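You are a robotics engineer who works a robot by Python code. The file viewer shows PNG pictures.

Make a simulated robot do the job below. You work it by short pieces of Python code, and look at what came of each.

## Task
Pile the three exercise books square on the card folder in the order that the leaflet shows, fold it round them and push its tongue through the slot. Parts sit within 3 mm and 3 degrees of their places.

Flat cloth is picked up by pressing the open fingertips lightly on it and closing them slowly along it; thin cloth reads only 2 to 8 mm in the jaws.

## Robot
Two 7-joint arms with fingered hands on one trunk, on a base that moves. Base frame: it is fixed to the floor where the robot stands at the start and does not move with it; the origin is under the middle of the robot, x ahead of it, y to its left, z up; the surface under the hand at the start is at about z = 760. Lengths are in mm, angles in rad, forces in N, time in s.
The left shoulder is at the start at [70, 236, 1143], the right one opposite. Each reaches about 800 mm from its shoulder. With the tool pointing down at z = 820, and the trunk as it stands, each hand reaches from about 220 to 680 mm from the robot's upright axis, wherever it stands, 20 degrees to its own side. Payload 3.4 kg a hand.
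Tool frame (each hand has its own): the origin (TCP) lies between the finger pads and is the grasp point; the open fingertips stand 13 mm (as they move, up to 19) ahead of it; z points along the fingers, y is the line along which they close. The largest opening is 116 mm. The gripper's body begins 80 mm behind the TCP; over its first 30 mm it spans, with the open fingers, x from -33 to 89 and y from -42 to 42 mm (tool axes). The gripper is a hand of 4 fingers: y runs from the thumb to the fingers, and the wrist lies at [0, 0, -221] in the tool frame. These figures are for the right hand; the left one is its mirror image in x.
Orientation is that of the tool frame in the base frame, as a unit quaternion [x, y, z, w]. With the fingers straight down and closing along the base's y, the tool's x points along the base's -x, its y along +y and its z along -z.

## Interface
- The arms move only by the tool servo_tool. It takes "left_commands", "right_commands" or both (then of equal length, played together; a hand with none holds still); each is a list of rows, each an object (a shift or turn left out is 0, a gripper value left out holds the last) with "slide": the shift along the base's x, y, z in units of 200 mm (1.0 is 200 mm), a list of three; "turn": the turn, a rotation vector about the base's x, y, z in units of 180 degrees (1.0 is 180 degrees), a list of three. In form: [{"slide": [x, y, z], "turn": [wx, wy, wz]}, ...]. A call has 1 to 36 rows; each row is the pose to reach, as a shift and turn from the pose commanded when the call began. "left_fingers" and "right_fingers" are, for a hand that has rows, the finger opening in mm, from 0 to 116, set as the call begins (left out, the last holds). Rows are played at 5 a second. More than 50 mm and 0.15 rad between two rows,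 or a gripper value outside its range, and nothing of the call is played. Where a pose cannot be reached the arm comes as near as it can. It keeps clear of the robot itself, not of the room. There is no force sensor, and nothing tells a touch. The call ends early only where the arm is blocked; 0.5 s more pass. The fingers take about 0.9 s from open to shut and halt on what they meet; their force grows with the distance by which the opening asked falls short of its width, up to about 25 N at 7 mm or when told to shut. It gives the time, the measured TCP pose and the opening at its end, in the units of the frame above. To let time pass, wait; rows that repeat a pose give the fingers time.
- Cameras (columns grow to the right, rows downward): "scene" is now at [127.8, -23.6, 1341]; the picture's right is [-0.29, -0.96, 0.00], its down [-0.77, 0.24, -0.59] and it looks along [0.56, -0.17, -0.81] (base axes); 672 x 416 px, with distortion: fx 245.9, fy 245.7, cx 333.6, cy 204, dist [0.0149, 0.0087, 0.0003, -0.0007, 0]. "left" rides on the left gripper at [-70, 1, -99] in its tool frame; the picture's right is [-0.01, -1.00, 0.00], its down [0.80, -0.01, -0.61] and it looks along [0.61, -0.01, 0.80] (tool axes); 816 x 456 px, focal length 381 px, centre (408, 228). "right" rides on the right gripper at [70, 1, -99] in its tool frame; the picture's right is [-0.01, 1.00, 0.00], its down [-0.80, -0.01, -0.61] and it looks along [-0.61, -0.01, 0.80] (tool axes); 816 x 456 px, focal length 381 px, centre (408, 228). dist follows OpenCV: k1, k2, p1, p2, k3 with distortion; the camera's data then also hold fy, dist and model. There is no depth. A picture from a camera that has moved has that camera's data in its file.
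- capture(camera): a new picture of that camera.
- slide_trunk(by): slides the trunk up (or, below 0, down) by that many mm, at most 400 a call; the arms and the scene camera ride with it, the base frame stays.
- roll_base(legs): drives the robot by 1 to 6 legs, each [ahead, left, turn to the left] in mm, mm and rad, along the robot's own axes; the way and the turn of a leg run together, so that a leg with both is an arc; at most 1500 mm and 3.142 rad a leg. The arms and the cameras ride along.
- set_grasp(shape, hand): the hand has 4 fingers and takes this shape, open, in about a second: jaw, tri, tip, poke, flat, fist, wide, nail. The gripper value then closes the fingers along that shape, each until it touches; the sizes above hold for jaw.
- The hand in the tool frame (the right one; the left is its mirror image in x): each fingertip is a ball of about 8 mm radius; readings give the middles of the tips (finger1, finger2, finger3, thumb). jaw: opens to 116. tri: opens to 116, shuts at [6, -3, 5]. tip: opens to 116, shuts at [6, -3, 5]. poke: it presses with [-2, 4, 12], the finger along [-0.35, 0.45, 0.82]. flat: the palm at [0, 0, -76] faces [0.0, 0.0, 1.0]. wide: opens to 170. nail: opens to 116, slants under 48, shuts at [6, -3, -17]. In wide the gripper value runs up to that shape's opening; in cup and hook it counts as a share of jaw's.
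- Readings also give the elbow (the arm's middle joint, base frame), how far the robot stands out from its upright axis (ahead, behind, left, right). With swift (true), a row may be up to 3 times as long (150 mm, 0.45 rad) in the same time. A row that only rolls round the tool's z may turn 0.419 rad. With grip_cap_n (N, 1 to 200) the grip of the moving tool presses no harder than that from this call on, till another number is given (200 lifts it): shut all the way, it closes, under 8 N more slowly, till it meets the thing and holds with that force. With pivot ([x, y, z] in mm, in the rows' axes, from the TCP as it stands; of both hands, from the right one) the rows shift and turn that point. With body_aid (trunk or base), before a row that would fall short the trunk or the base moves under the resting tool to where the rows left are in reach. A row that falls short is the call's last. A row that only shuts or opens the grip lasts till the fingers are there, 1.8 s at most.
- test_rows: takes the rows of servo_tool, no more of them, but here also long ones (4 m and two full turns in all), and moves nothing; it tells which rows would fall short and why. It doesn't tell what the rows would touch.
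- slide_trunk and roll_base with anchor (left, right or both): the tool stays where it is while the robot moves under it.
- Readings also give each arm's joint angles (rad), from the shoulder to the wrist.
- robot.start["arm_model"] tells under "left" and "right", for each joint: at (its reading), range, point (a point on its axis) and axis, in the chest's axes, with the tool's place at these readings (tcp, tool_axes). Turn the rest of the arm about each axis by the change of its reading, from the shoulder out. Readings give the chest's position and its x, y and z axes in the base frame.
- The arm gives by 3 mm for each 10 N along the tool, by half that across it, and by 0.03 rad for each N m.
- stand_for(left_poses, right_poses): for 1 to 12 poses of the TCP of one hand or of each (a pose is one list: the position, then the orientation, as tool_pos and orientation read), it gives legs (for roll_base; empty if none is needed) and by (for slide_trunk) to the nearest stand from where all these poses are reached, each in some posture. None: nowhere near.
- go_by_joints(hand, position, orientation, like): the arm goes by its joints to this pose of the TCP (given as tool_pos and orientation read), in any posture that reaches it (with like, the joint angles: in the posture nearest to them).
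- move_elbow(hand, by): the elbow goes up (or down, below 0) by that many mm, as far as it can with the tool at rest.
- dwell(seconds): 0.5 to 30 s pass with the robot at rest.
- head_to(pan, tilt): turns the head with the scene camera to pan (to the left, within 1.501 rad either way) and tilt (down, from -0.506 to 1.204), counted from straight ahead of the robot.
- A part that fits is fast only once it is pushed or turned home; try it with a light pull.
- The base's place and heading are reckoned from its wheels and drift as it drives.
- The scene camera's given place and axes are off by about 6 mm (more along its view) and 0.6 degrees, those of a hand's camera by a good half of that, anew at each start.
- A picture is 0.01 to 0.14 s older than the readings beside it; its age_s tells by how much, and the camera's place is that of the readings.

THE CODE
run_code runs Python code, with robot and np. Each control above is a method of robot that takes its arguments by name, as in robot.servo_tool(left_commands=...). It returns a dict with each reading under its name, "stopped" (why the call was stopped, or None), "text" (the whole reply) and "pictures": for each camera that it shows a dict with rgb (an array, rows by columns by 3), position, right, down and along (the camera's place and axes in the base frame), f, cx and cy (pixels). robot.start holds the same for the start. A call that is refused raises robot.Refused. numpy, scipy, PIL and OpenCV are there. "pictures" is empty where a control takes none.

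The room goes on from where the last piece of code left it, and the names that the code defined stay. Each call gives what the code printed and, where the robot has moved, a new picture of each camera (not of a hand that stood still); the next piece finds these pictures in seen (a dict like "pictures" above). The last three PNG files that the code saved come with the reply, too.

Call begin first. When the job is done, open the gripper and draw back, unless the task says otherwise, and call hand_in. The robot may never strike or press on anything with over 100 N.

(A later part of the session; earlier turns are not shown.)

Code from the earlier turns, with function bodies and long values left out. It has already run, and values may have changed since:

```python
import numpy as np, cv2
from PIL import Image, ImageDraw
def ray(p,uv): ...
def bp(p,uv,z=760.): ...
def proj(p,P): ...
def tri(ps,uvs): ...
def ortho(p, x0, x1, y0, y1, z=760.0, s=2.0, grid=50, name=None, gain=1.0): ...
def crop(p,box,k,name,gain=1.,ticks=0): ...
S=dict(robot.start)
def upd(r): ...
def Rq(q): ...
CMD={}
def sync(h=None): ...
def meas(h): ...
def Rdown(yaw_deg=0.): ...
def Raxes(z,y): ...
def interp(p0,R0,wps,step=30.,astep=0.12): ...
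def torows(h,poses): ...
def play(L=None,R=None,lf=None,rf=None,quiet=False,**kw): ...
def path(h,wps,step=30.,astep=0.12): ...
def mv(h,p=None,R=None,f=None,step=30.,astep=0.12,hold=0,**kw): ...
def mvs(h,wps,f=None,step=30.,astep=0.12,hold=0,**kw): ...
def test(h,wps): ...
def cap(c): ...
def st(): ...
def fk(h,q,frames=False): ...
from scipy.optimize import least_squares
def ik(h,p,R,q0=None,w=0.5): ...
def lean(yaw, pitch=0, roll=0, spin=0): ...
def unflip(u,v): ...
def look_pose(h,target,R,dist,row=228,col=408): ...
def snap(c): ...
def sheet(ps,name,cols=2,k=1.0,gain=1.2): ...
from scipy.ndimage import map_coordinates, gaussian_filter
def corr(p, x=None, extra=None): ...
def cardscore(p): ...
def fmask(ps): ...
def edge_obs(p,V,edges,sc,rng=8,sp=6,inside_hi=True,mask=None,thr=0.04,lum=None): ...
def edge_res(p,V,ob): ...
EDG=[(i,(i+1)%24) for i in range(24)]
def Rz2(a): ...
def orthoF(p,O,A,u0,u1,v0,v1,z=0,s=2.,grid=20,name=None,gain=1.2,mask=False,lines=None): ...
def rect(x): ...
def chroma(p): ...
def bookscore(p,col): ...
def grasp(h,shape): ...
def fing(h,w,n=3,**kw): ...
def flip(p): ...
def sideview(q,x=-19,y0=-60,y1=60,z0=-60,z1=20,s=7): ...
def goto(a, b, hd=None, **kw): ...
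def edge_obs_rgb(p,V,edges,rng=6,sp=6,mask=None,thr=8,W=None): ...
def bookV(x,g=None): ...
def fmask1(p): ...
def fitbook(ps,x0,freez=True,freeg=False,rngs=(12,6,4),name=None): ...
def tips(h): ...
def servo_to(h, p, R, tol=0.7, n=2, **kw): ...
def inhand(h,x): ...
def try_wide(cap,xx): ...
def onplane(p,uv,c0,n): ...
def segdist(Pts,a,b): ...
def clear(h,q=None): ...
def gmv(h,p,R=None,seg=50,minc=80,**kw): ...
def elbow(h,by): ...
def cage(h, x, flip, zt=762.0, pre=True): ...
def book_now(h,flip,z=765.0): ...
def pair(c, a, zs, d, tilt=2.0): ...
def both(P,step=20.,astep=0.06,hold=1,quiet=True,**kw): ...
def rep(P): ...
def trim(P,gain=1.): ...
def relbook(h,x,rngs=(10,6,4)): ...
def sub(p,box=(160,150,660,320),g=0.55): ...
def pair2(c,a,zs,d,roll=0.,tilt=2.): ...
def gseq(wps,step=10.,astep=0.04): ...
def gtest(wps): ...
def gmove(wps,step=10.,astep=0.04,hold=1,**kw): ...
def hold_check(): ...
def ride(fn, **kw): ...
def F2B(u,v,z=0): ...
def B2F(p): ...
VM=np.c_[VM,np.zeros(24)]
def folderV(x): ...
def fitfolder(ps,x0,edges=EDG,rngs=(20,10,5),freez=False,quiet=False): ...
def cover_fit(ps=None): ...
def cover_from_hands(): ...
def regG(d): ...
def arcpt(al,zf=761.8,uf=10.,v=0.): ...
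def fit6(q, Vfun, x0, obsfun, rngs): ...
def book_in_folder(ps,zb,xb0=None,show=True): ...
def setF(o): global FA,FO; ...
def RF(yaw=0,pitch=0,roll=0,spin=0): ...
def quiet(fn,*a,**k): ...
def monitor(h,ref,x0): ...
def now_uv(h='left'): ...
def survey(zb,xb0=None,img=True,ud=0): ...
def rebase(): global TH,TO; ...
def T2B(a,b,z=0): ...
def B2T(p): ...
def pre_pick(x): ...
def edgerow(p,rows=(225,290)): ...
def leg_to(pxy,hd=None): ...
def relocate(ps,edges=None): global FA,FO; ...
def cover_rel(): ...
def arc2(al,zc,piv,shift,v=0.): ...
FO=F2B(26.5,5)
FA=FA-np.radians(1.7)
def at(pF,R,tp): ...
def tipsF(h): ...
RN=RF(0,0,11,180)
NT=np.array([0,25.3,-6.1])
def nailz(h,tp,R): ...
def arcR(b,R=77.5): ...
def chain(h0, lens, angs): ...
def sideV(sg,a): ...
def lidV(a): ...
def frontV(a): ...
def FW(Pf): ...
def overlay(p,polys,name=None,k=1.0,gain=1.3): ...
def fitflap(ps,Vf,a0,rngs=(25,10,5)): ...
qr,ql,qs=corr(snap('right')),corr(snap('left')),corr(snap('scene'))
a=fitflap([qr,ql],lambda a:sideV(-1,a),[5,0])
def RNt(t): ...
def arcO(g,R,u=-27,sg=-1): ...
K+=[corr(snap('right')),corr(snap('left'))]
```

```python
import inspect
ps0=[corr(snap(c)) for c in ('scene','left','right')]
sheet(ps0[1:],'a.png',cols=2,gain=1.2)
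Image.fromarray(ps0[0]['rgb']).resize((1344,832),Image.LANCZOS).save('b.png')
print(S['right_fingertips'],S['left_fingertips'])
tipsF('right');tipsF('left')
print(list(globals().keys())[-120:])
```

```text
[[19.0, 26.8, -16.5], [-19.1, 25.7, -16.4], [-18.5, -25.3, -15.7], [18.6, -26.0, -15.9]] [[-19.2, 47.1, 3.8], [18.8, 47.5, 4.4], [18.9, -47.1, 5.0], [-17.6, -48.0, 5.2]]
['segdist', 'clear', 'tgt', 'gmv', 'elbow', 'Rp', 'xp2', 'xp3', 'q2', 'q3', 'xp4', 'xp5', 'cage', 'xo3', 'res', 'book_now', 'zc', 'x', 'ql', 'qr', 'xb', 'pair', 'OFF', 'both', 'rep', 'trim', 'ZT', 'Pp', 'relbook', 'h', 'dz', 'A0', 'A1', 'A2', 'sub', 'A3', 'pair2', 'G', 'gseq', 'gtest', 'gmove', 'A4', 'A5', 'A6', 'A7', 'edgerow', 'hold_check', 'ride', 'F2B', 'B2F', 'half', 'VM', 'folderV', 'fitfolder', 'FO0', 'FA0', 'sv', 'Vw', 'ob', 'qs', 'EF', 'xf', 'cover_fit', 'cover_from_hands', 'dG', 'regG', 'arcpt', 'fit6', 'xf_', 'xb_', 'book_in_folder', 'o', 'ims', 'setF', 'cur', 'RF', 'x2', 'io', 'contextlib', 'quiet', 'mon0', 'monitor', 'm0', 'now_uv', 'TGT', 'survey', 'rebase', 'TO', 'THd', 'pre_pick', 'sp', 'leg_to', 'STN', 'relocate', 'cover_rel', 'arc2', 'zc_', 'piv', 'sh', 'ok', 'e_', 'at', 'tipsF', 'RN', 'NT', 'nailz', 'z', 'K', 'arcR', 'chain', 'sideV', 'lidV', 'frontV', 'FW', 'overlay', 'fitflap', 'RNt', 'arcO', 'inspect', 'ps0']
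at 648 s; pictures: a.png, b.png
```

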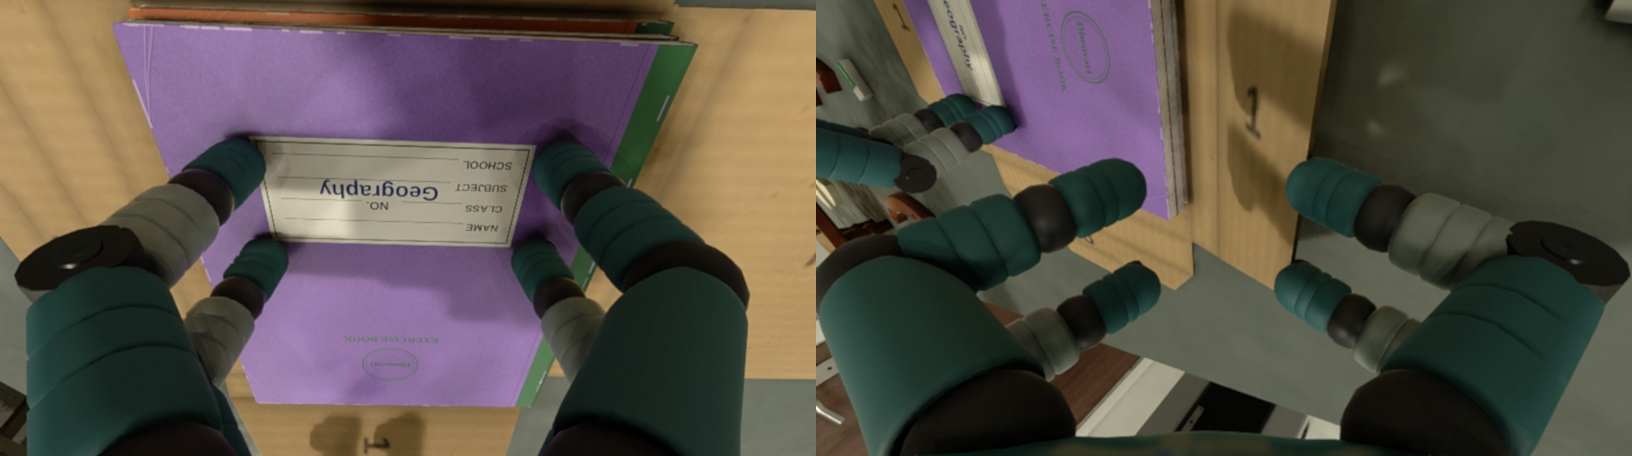

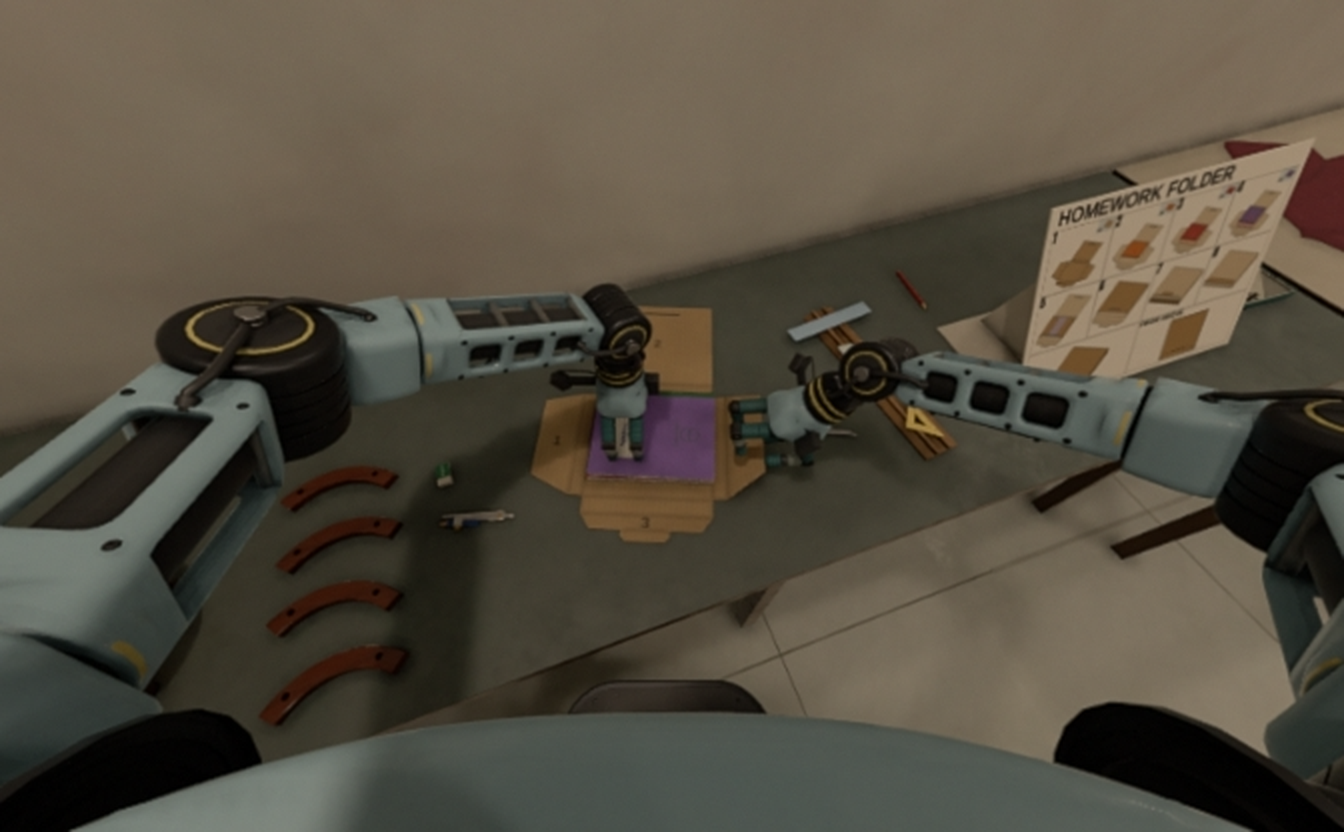

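```python
FO_old,FA_old=FO.copy(),FA
E2=[(i,i+1) for i in range(0,16)]+[(21,22),(22,23),(23,0)]
g0=F2B(0,13,0)
xs=fitfolder(ps0,[g0[0],g0[1],FA,761],edges=E2,rngs=(20,10,5),freez=False)
print(B2F(np.array([xs[0],xs[1],761])),np.degrees(xs[2]-FA))
FO=np.array([xs[0],xs[1],761.]);FA=xs[2]
a=fitflap(ps0,lambda a:sideV(-1,a),[2.,35.])
print('NT',nailz('right',NT,None)); print(tipsF('right')); print(tipsF('left'))
polys=[np.r_[VM,VM[:1]],sideV(-1,a)]
sheet([overlay(ps0[1],polys),overlay(ps0[2],polys)],'a.png',gain=1.0)
o_=overlay(ps0[0],polys,k=4)['rgb']; Image.fromarray(o_[550:1150,950:1800]).save('b.png')
```

```text
folder [566.864  70.576] -35.86 761.0 [0.44, 0.46, 1.13] [37, 46, 34]
[ 1.647 20.067  0.   ] -1.3129191948003651
angles [ 9.7 22.4] [0.28, 1.72, 0.24] [10, 23, 44] edge [  72.8 -165.4   35.3]
NT [ -24.112 -166.272   34.361]
[[  -4.974 -172.831   42.243]
 [ -43.083 -172.496   42.869]
 [ -43.134 -129.201   69.839]
 [  -6.046 -128.092   70.272]]
[[-36.795  50.842  25.069]
 [-36.33   12.846  24.301]
 [ 58.25   14.892  24.132]
 [ 58.322  51.403  24.096]]
at 648 s; pictures: a.png, b.png
```

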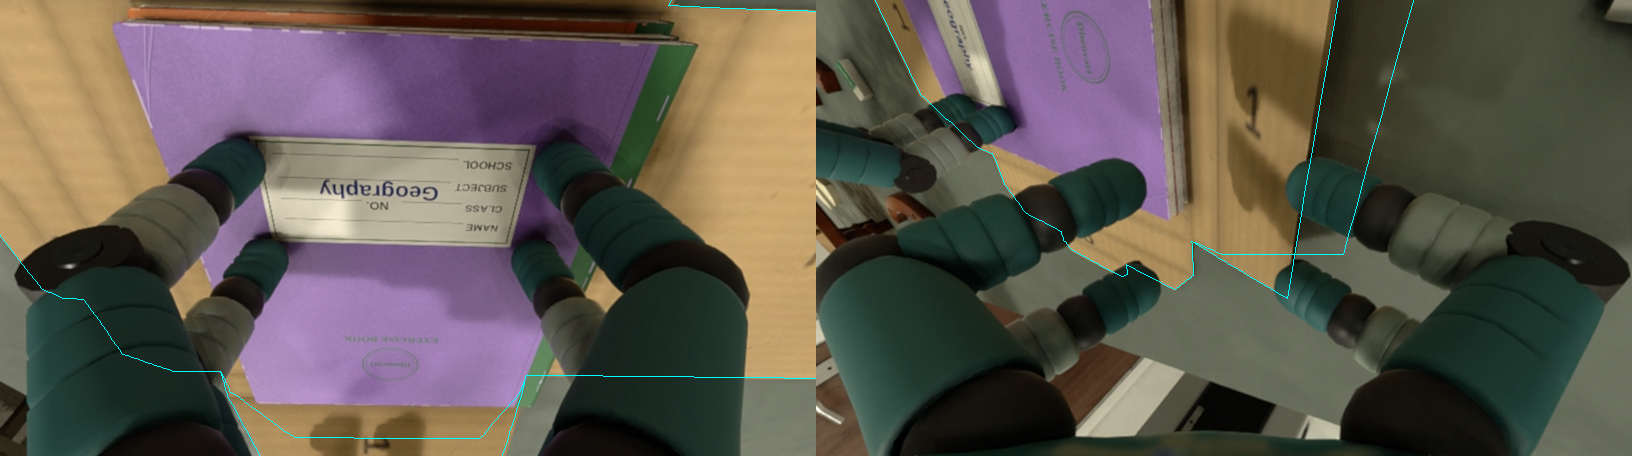

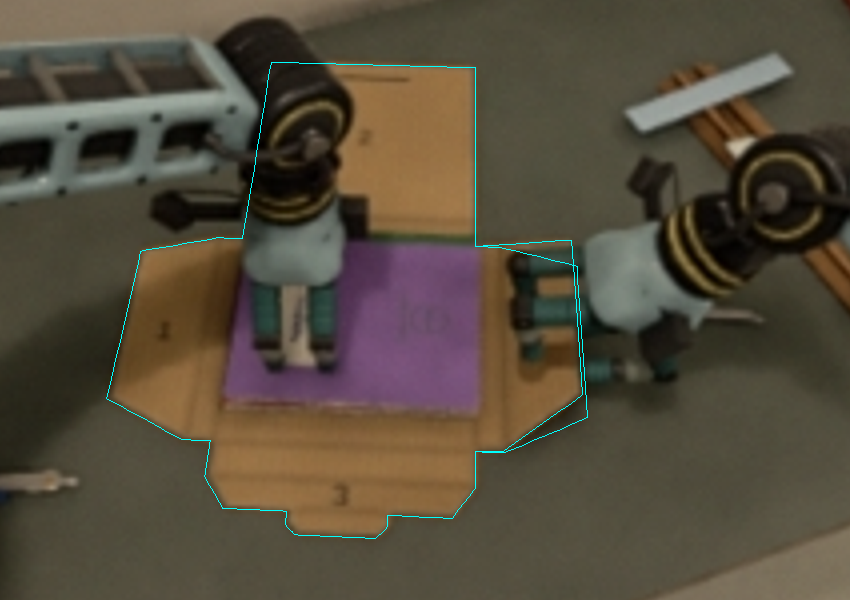

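```python
sync()
print(CMD['right'][0],meas('right')[0], S['right_elbow'] if 'right_elbow' in S else None)
def NTF(h='right',tp=None):
    return nailz(h,NT if tp is None else tp,None)
u0=NTF()[0]
w=[at(arcO(g,62.3,u0),RNt(t),NT) for g,t in ((35,38),(39,43),(44,47),(50,50))]
print(test('right',w))
mvs('right',w,step=4,astep=0.05,hold=1)
qr=corr(snap('right')); qs=corr(snap('scene')); ql=corr(snap('left'))
a=fitflap([qr,qs],lambda a:sideV(-1,a),[12.,40.]); print(NTF())
polys=[np.r_[VM,VM[:1]],sideV(-1,a)]
sheet([overlay(ql,polys),overlay(qr,polys)],'a.png',gain=1.0)
o_=overlay(qs,polys,k=4)['rgb']; Image.fromarray(o_[550:1150,950:1800]).save('b.png')
```

```text
[464.  -29.9 803.9] [464.  -29.9 803.9] [125.7, -174.5, 1126.4]
every row is in reach
right fingertips at the last pose, as now bent (base frame): [[471.0, -54.0, 813.0], [440.0, -32.0, 813.0], [459.0, -5.0, 853.0], [490.0, -27.0, 853.0]]
right at [469.9 -20.9 825.1] err [1.  2.8 0.9] rot err [-0.2 -0.2  0. ] w 39.2 t 650.3
angles [11. 37.] [0.18, 0.38] [29, 12] edge [  72.8 -154.5   48.6]
[ -24.91  -151.893   48.664]
at 651 s; pictures: scene, right, a.png, b.png
```

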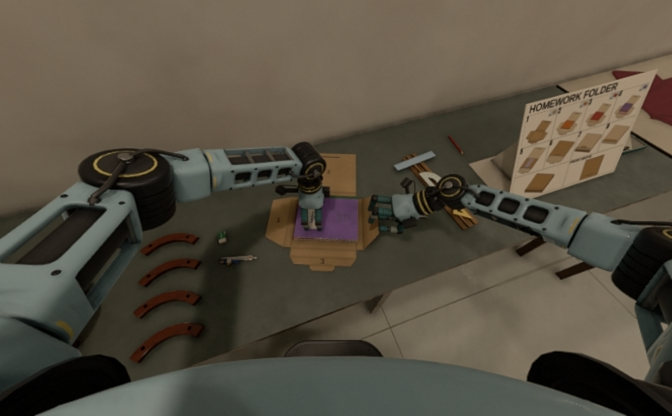

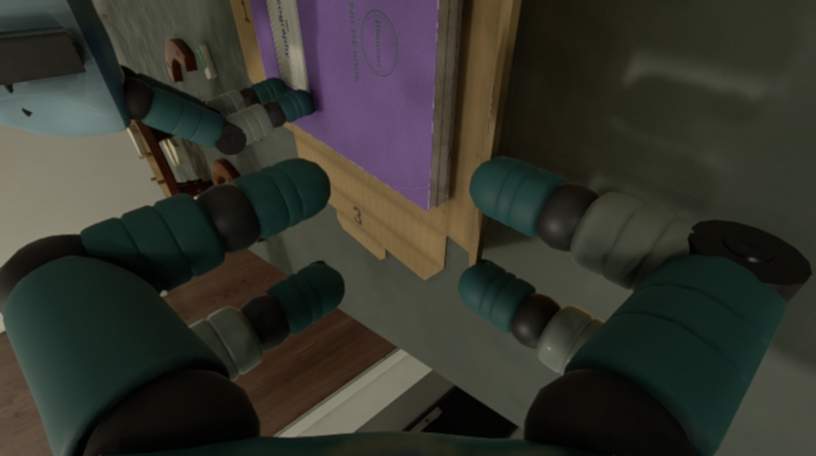

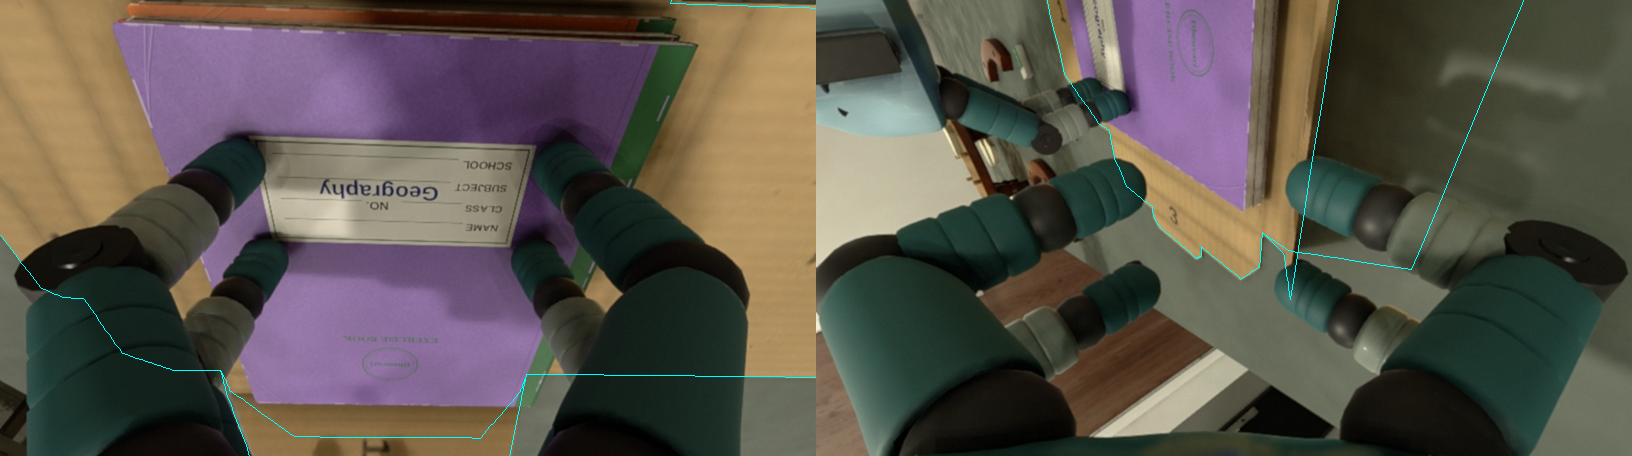

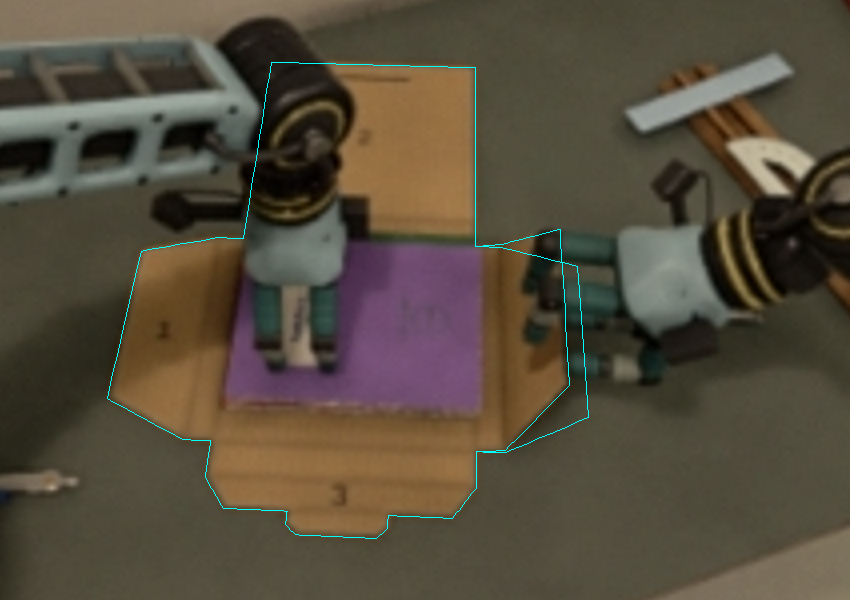

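```python
def arcI(g,R,u=-27,sg=-1): g=np.radians(g); return (u,sg*(94.2+R*np.cos(g)),R*np.sin(g))
w=[at(arcI(g,R,u0),RNt(t),NT) for g,R,t in ((43,76,56),(48,76,62),(54,75.5,68),(60,74.5,70))]
print(test('right',w))
mvs('right',w,step=4,astep=0.05,hold=1)
def lookR(a0,sg=-1,h='right',Vf=None):
    q=corr(snap(h)); qs=corr(snap('scene')); qo=corr(snap('left' if h=='right' else 'right'))
    Vf=Vf or (lambda a:sideV(sg,a))
    a=fitflap([q,qs],Vf,a0)
    polys=[np.r_[VM,VM[:1]],Vf(a)]
    sheet([overlay(qo,polys),overlay(q,polys)],'a.png',gain=1.0)
    o_=overlay(qs,polys,k=4)['rgb']; Image.fromarray(o_[550:1150,950:1800]).save('b.png')
    return a
a=lookR([25.,45.]); print(NTF())
```

```text
every row is in reach
right fingertips at the last pose, as now bent (base frame): [[484.0, -36.0, 826.0], [453.0, -14.0, 826.0], [463.0, 0.0, 875.0], [493.0, -22.0, 875.0]]
right at [481.1  -7.5 845.4] err [ 2.4  2.7 -1.8] rot err [-0.2 -0.3  0.5] w 39.2 t 653.3
angles [ 5.2 73. ] [0.32, 0.71] [36, 10] edge [  72.8 -126.8   60.7]
[ -23.497 -127.888   62.703]
at 653 s; pictures: scene, right, a.png, b.png
```

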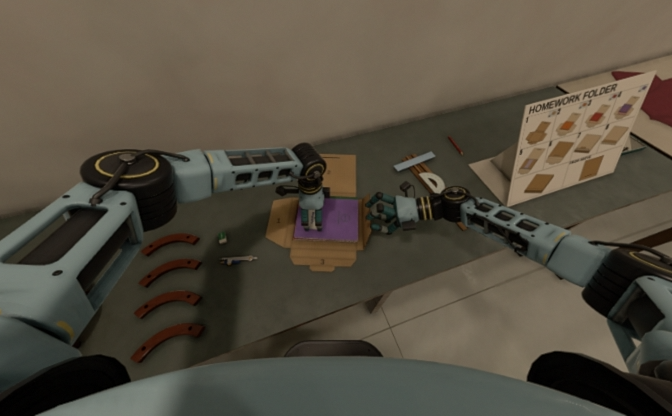

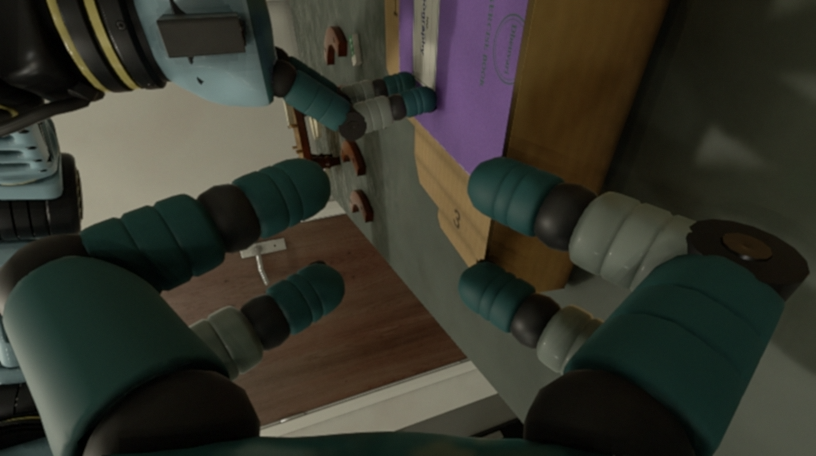

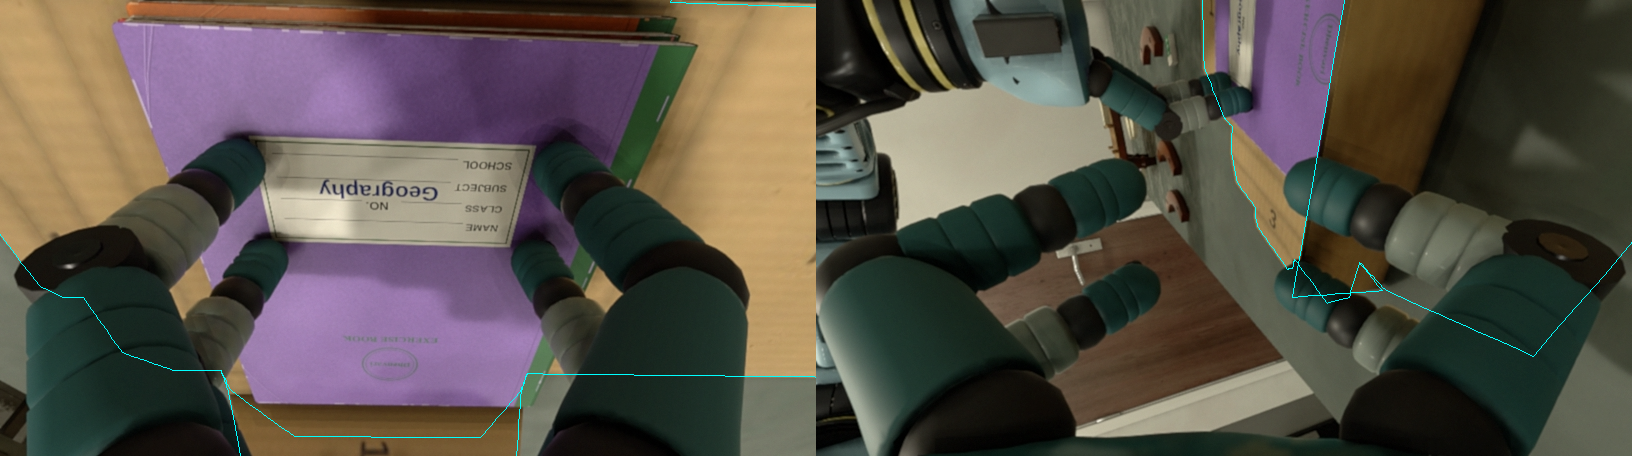

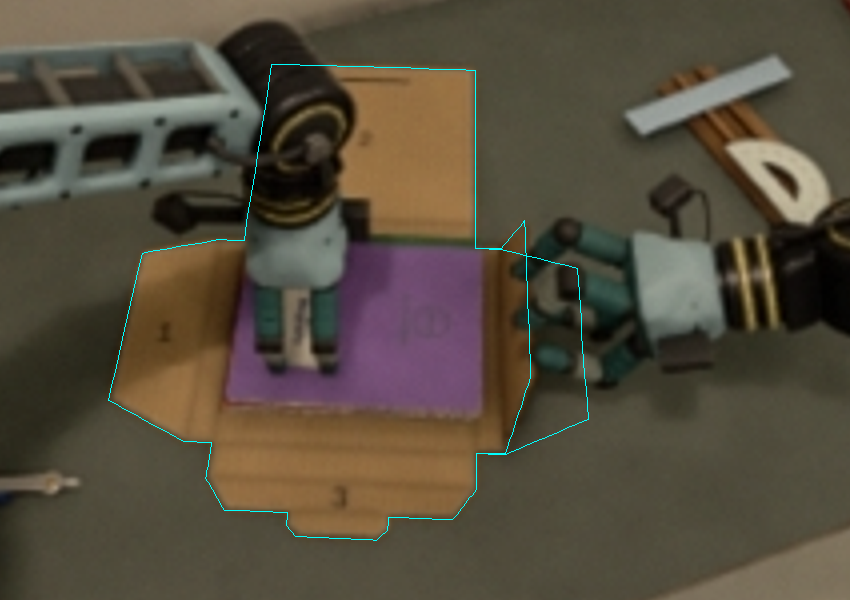

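```python
w=[at(p,RNt(t),NT) for p,t in (((u0,-140,64),70),((u0,-155,60),68),((u0,-170,54),65),((u0,-190,54),60))]
print(test('right',w))
mvs('right',w,step=5,astep=0.05,hold=3)
a=lookR([5.,35.]); print(NTF())
```

```text
every row is in reach
right fingertips at the last pose, as now bent (base frame): [[449.0, -83.0, 818.0], [419.0, -61.0, 817.0], [433.0, -40.0, 863.0], [464.0, -62.0, 863.0]]
right at [448.7 -51.1 832.6] err [ 2.2  3.6 -1.3] rot err [ 0.1 -0.6 -0.1] w 39.3 t 656.5
angles [ 3.7 35. ] [0.11, 0.23] [30, 13] edge [  72.8 -161.5   39. ]
[ -24.373 -185.629   52.609]
at 657 s; pictures: scene, right, a.png, b.png
```

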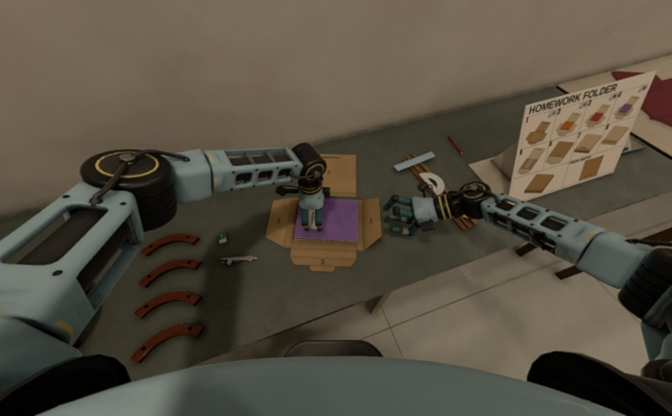

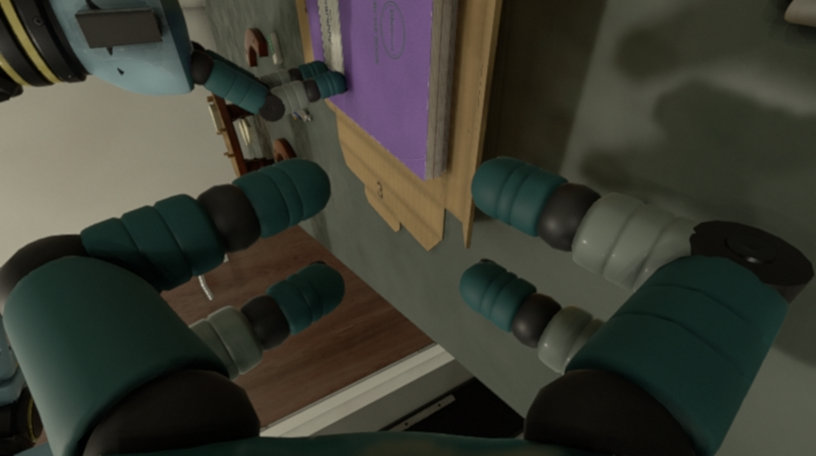

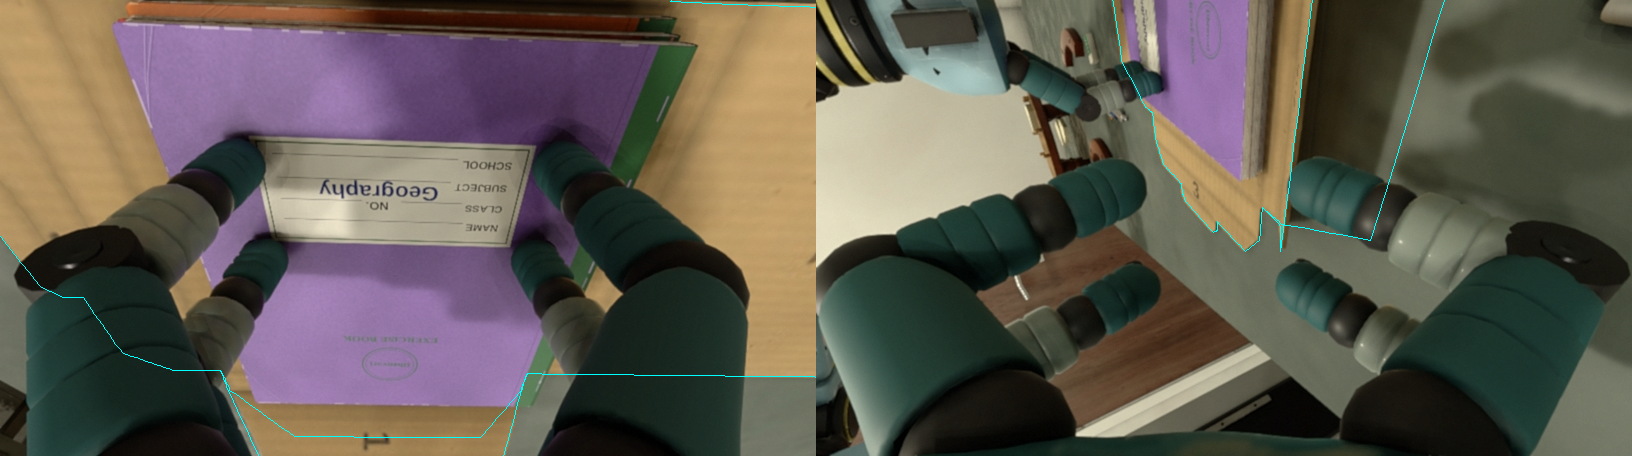

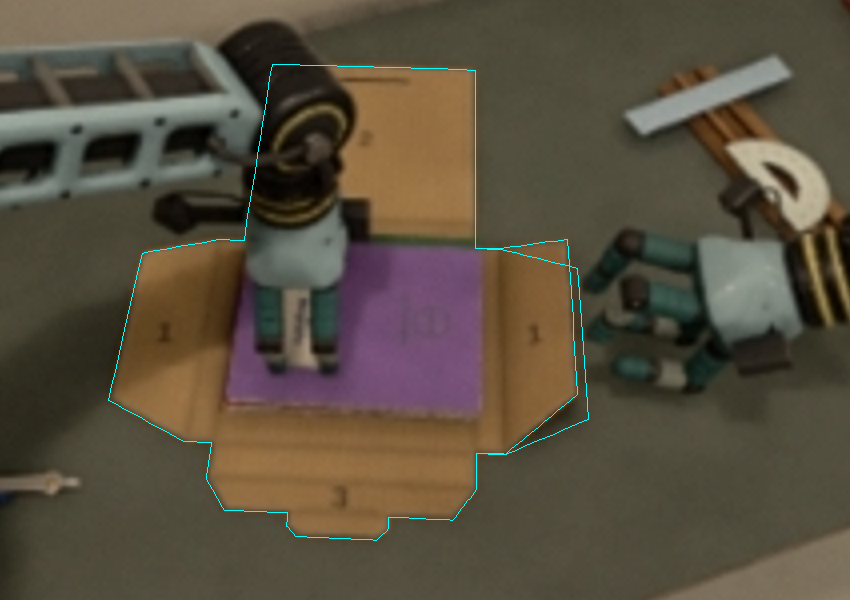

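```python
mv('left',CMD['left'][0]+[0,0,30],None,step=6,quiet=True)
mvs('right',[(F2B(-10,-185,130),RF(0,0,30,180)),(F2B(-10,-160,160),RF(0,0,0,180))],step=25,astep=0.12)
grasp('right','jaw')
EDG_full=list(EDG)
def book_in_folder(ps,zb,xb0=None,show=True,edges=None):
    out=[]
    for q in ps:
        xf_=fitfolder([q],[FO[0],FO[1],FA,761],rngs=(12,6,4),freez=True,edges=edges or EUSE)
        c_=np.array([xf_[0],xf_[1],0])+Rz2(xf_[2])@[11,0,0]
        x0=[c_[0],c_[1],xf_[2]-np.pi/2,xf_[3]+zb] if xb0 is None else [*xb0[:3],xf_[3]+zb]
        xb_,_=fitbook([q],x0,rngs=(16,8,4),freez=False)
        r_=np.r_[(Rz2(xf_[2]).T@np.r_[xb_[:2]-xf_[:2],0])[:2],np.degrees(xb_[2]-xf_[2])+90]; out.append((r_,xf_,xb_))
        print('  book in folder u,v,deg',r_.round(2))
    return out
EUSE=E2
print(test('right',[(F2B(10,-135,150),RF(90,-8))]))
print(S['right_joints'] if 'right_joints' in S else [k for k in S])
```

```text
right at [466.9 -49.  920.8] err [ 1.9  4.2 -0.2] rot err [ 0.4 -0.1  0.2] w 39.3 t 660.5
jaw 114.6 [[19.3, 63.0, 4.9], [-19.9, 63.7, 5.2], [-19.4, -65.0, 5.0], [18.8, -63.9, 6.4]] [466.9, -48.9, 920.5]
every row is in reach
right fingertips at the last pose, as now bent (base frame): [[436.0, -19.0, 907.0], [457.0, 11.0, 901.0], [562.0, -63.0, 902.0], [540.0, -93.0, 907.0]]
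['stopped', 'text', 'time', 'left_tool_pos', 'left_orientation', 'left_gripper_width', 'left_shape', 'left_fingertips', 'left_joint angles', 'left_elbow', 'right_tool_pos', 'right_orientation', 'right_gripper_width', 'right_shape', 'right_fingertips', 'right_joint angles', 'right_elbow', 'trunk travel left (down, up)', 'robot x, y, heading', 'stands out', 'chest position', 'chest axes', 'head pan, tilt', 'pictures', 'arm_model', 'right hand out of reach, approached as far as the arm can', "right joints allow a turn about the tool's z of", "left joints allow a turn about the tool's z of", 'taken']
at 661 s; pictures: scene, right, left
```

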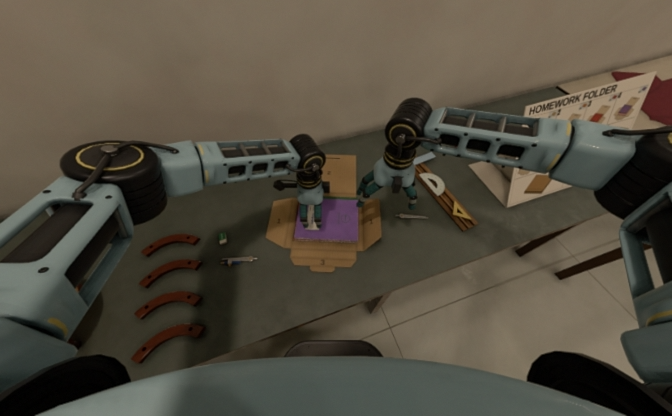

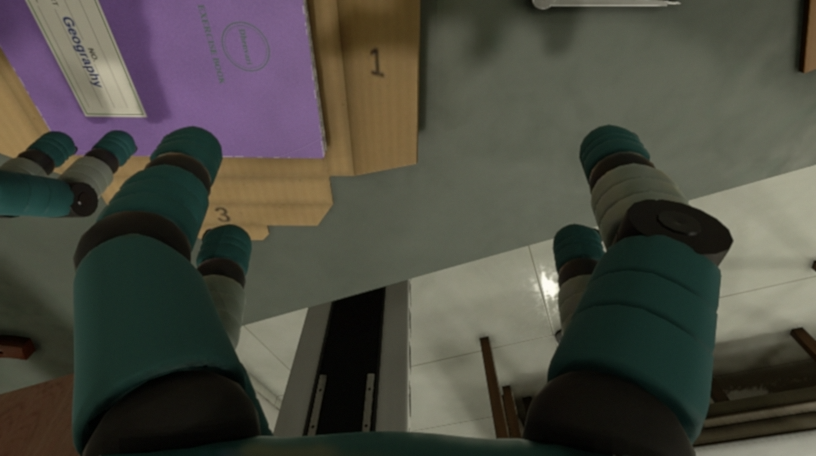

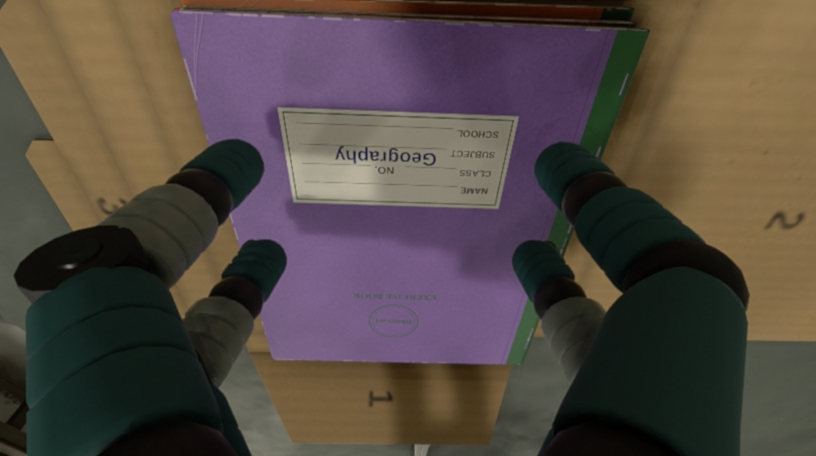

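```python
fing('left',116,n=2)
o=survey(16.8); cur=setF(o); print(cur, FO, np.degrees(FA))
ql,qr=corr(snap('left')),corr(snap('right'))
sheet([ql,qr],'b.png')
```

```text
116 -> 115.1 [[-19.2, 65.8, 4.1], [19.1, 66.2, 4.5], [19.1, -65.4, 4.6], [-17.4, -65.8, 5.3]] [594.9, 91.7, 818.0]
folder [566.638  69.272] -35.73 761.3 [0.15] [207]
book [572.316  57.817] -126.43 778.09  [0.23] [172]
  book in folder u,v,deg [11.3  -5.98 -0.69]
folder [567.321  71.784] -35.69 761.22 [0.14] [132]
code18:56: RuntimeWarning: invalid value encountered in divide
  t=b-a;t/=np.linalg.norm(t,axis=1,keepdims=True)
book [573.134  59.561] -126.45 778.02  [0.51] [171]
  book in folder u,v,deg [11.85 -6.54 -0.77]
[11.575 -6.26  -0.729] [566.98   70.528 761.   ] -35.711185088363365
at 667 s; pictures: scene, right, left, a.png, b.png
```

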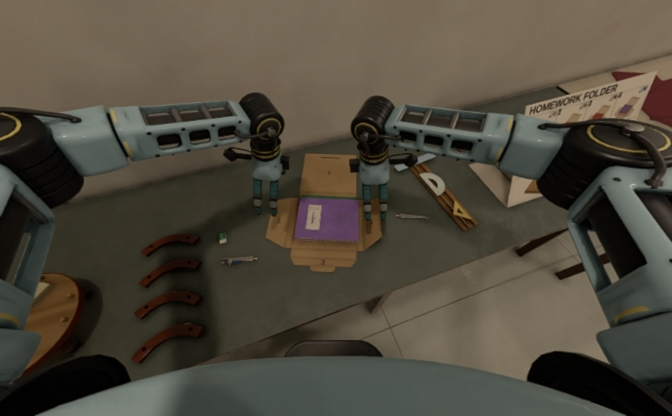

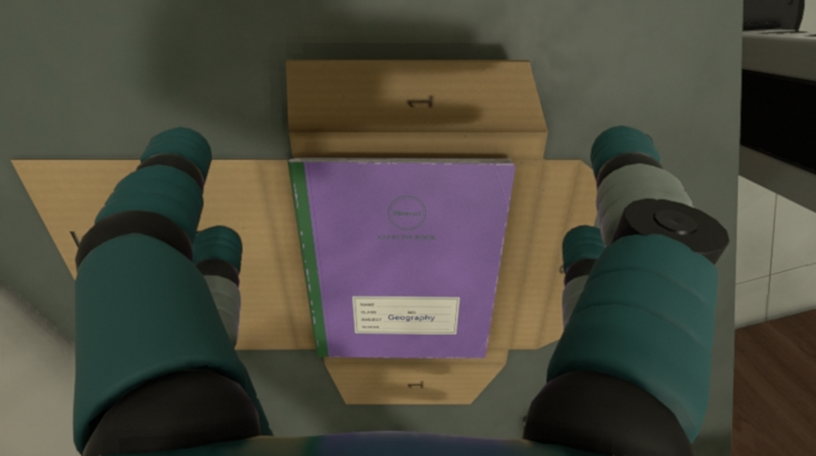

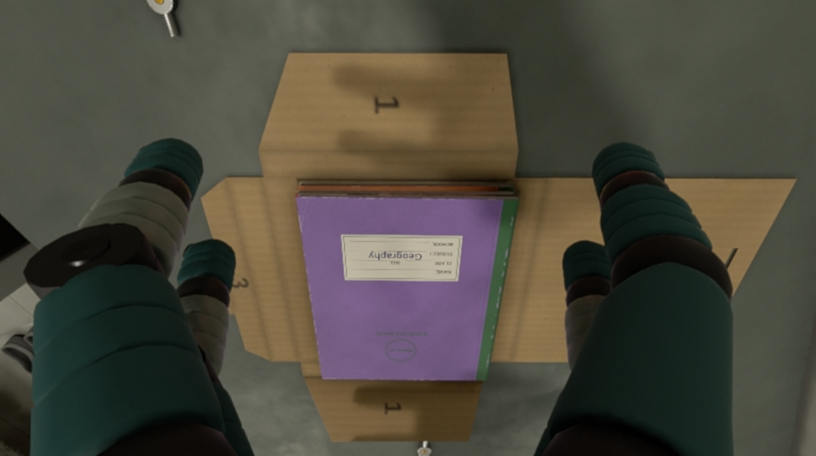

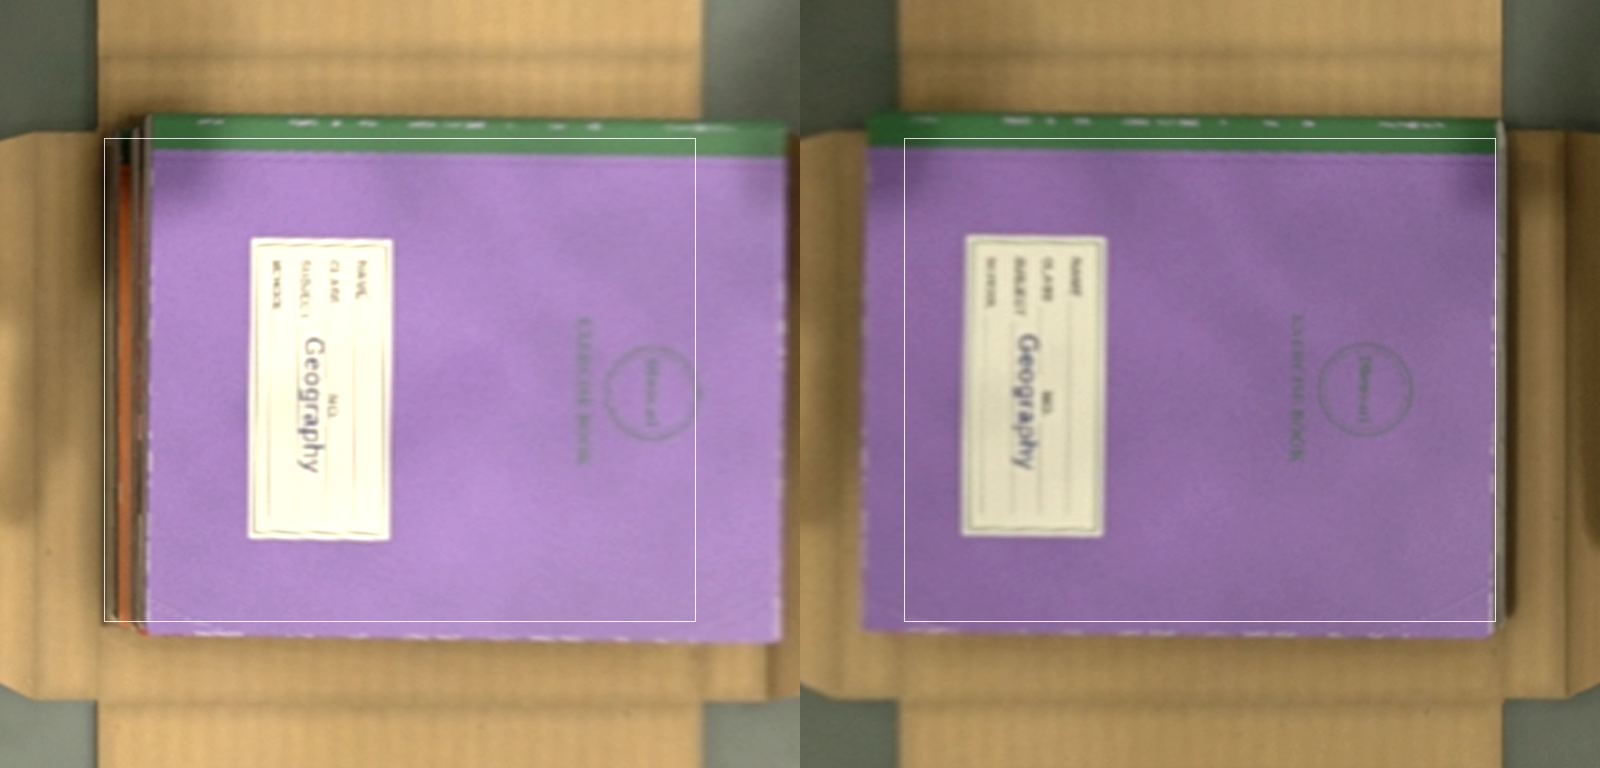

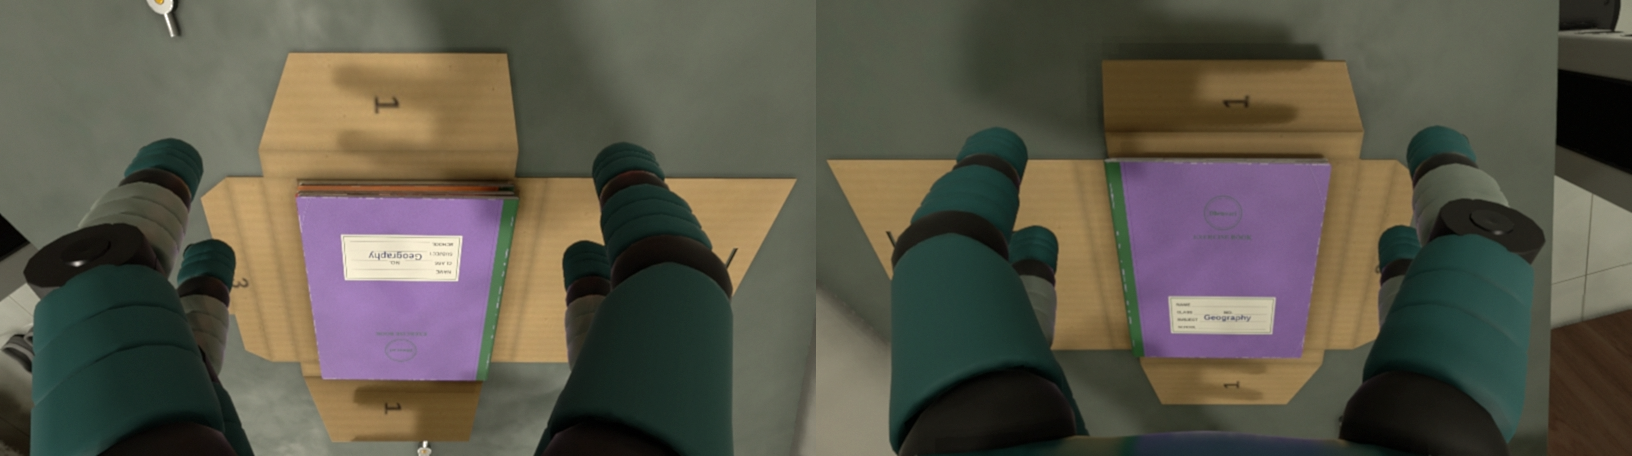

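```python
mv('left',F2B(11,146,40),RF(90),f=80,step=25,hold=1,quiet=True)
servo_to('left',F2B(11,146,20),RF(90),step=8,n=1)
mv('left',CMD['left'][0]+[0,0,-8.8],None,step=3,hold=2)
print(tipsF('left'))
ql=corr(snap('left'))
xf=fitfolder([ql],[FO[0],FO[1],FA,761],rngs=(12,6,4),freez=True,edges=E2)
Image.fromarray(np.clip(ql['rgb']*1.3,0,255).astype(np.uint8)).resize((1632,912),Image.LANCZOS).save('a.png')
```

```text
left at [659.8 183.4 781.7] err [-1.3  0.7  0.7] [-0.01  0.51 -0.03] w 81.3
left at [658.8 181.6 776.2] err [-0.6  0.3  1.4] rot err [-0.3  0.4 -0.3] w 80.6 t 671.1
[[-37.988 163.187  10.834]
 [-38.682 124.884  10.243]
 [ 57.715 124.196   9.566]
 [ 58.506 161.998  10.161]]
folder [566.918  70.126] -35.61 761.94 [0.1] [129]
at 671 s; pictures: scene, left, a.png
```

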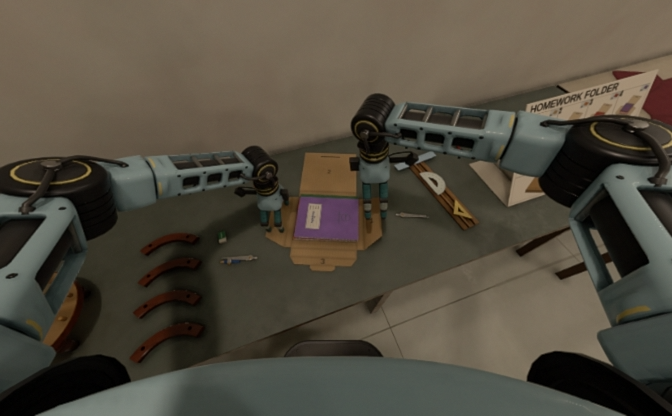

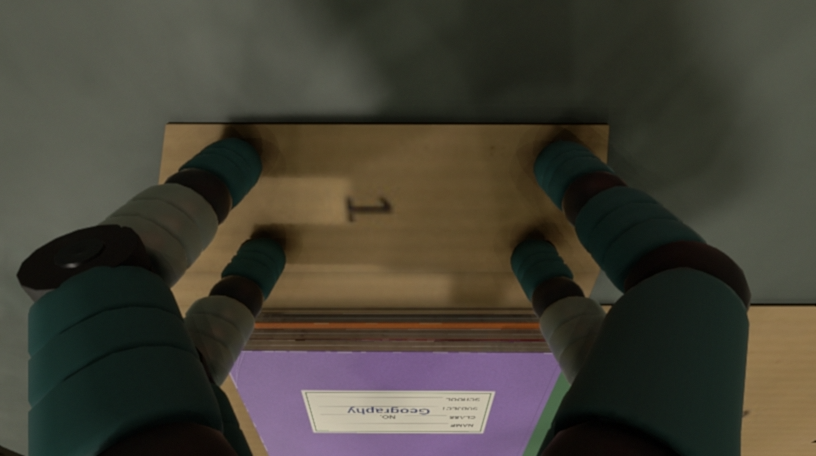

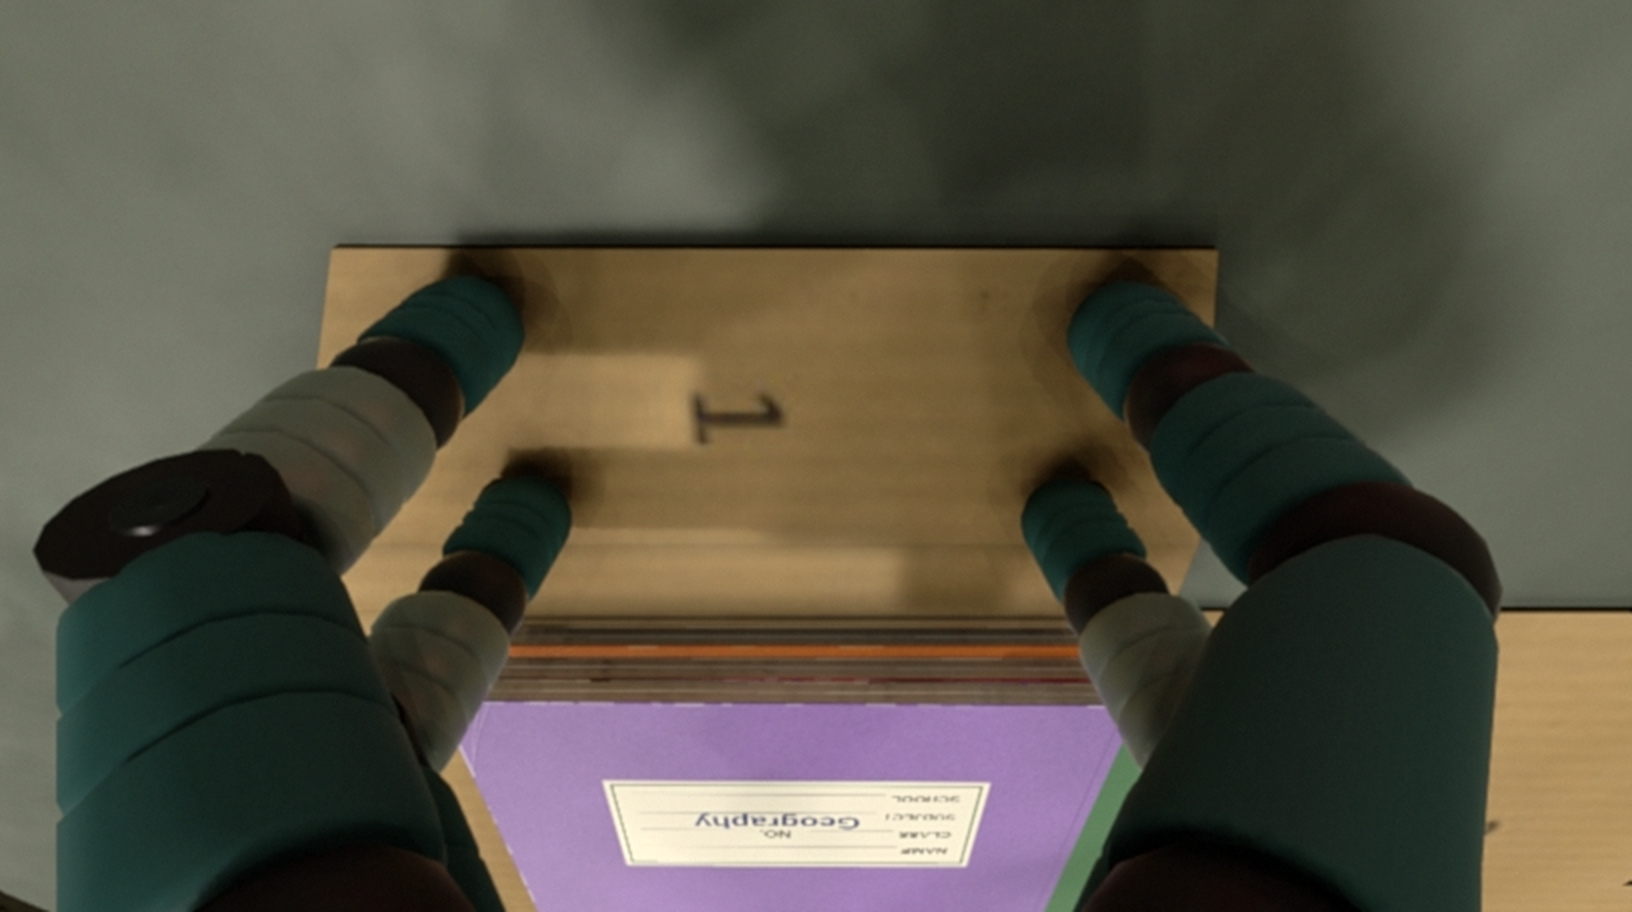

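```python
def endstrip(q,xf,sg=1,name='a.png',u0=-60,u1=80,s=10):
    O=np.array([xf[0],xf[1],xf[3]]); ims=[]
    for z in (5.5,11.1,16.7):
        v0,v1=(80,104) if sg>0 else (-104,-80)
        im=orthoF(q,O,xf[2],u0,u1,v0,v1,z=z,s=s,grid=0,gain=1.8,lines=[[(u0,sg*92.25),(u0+15,sg*92.25)],[(5,sg*92.25),(15,sg*92.25)],[(u1-15,sg*92.25),(u1,sg*92.25)]])
        ims.append(np.rot90(im,-1))
    Image.fromarray(np.concatenate(ims,0)).save(name)
endstrip(ql,xf)
```

```text
at 671 s; pictures: a.png
```

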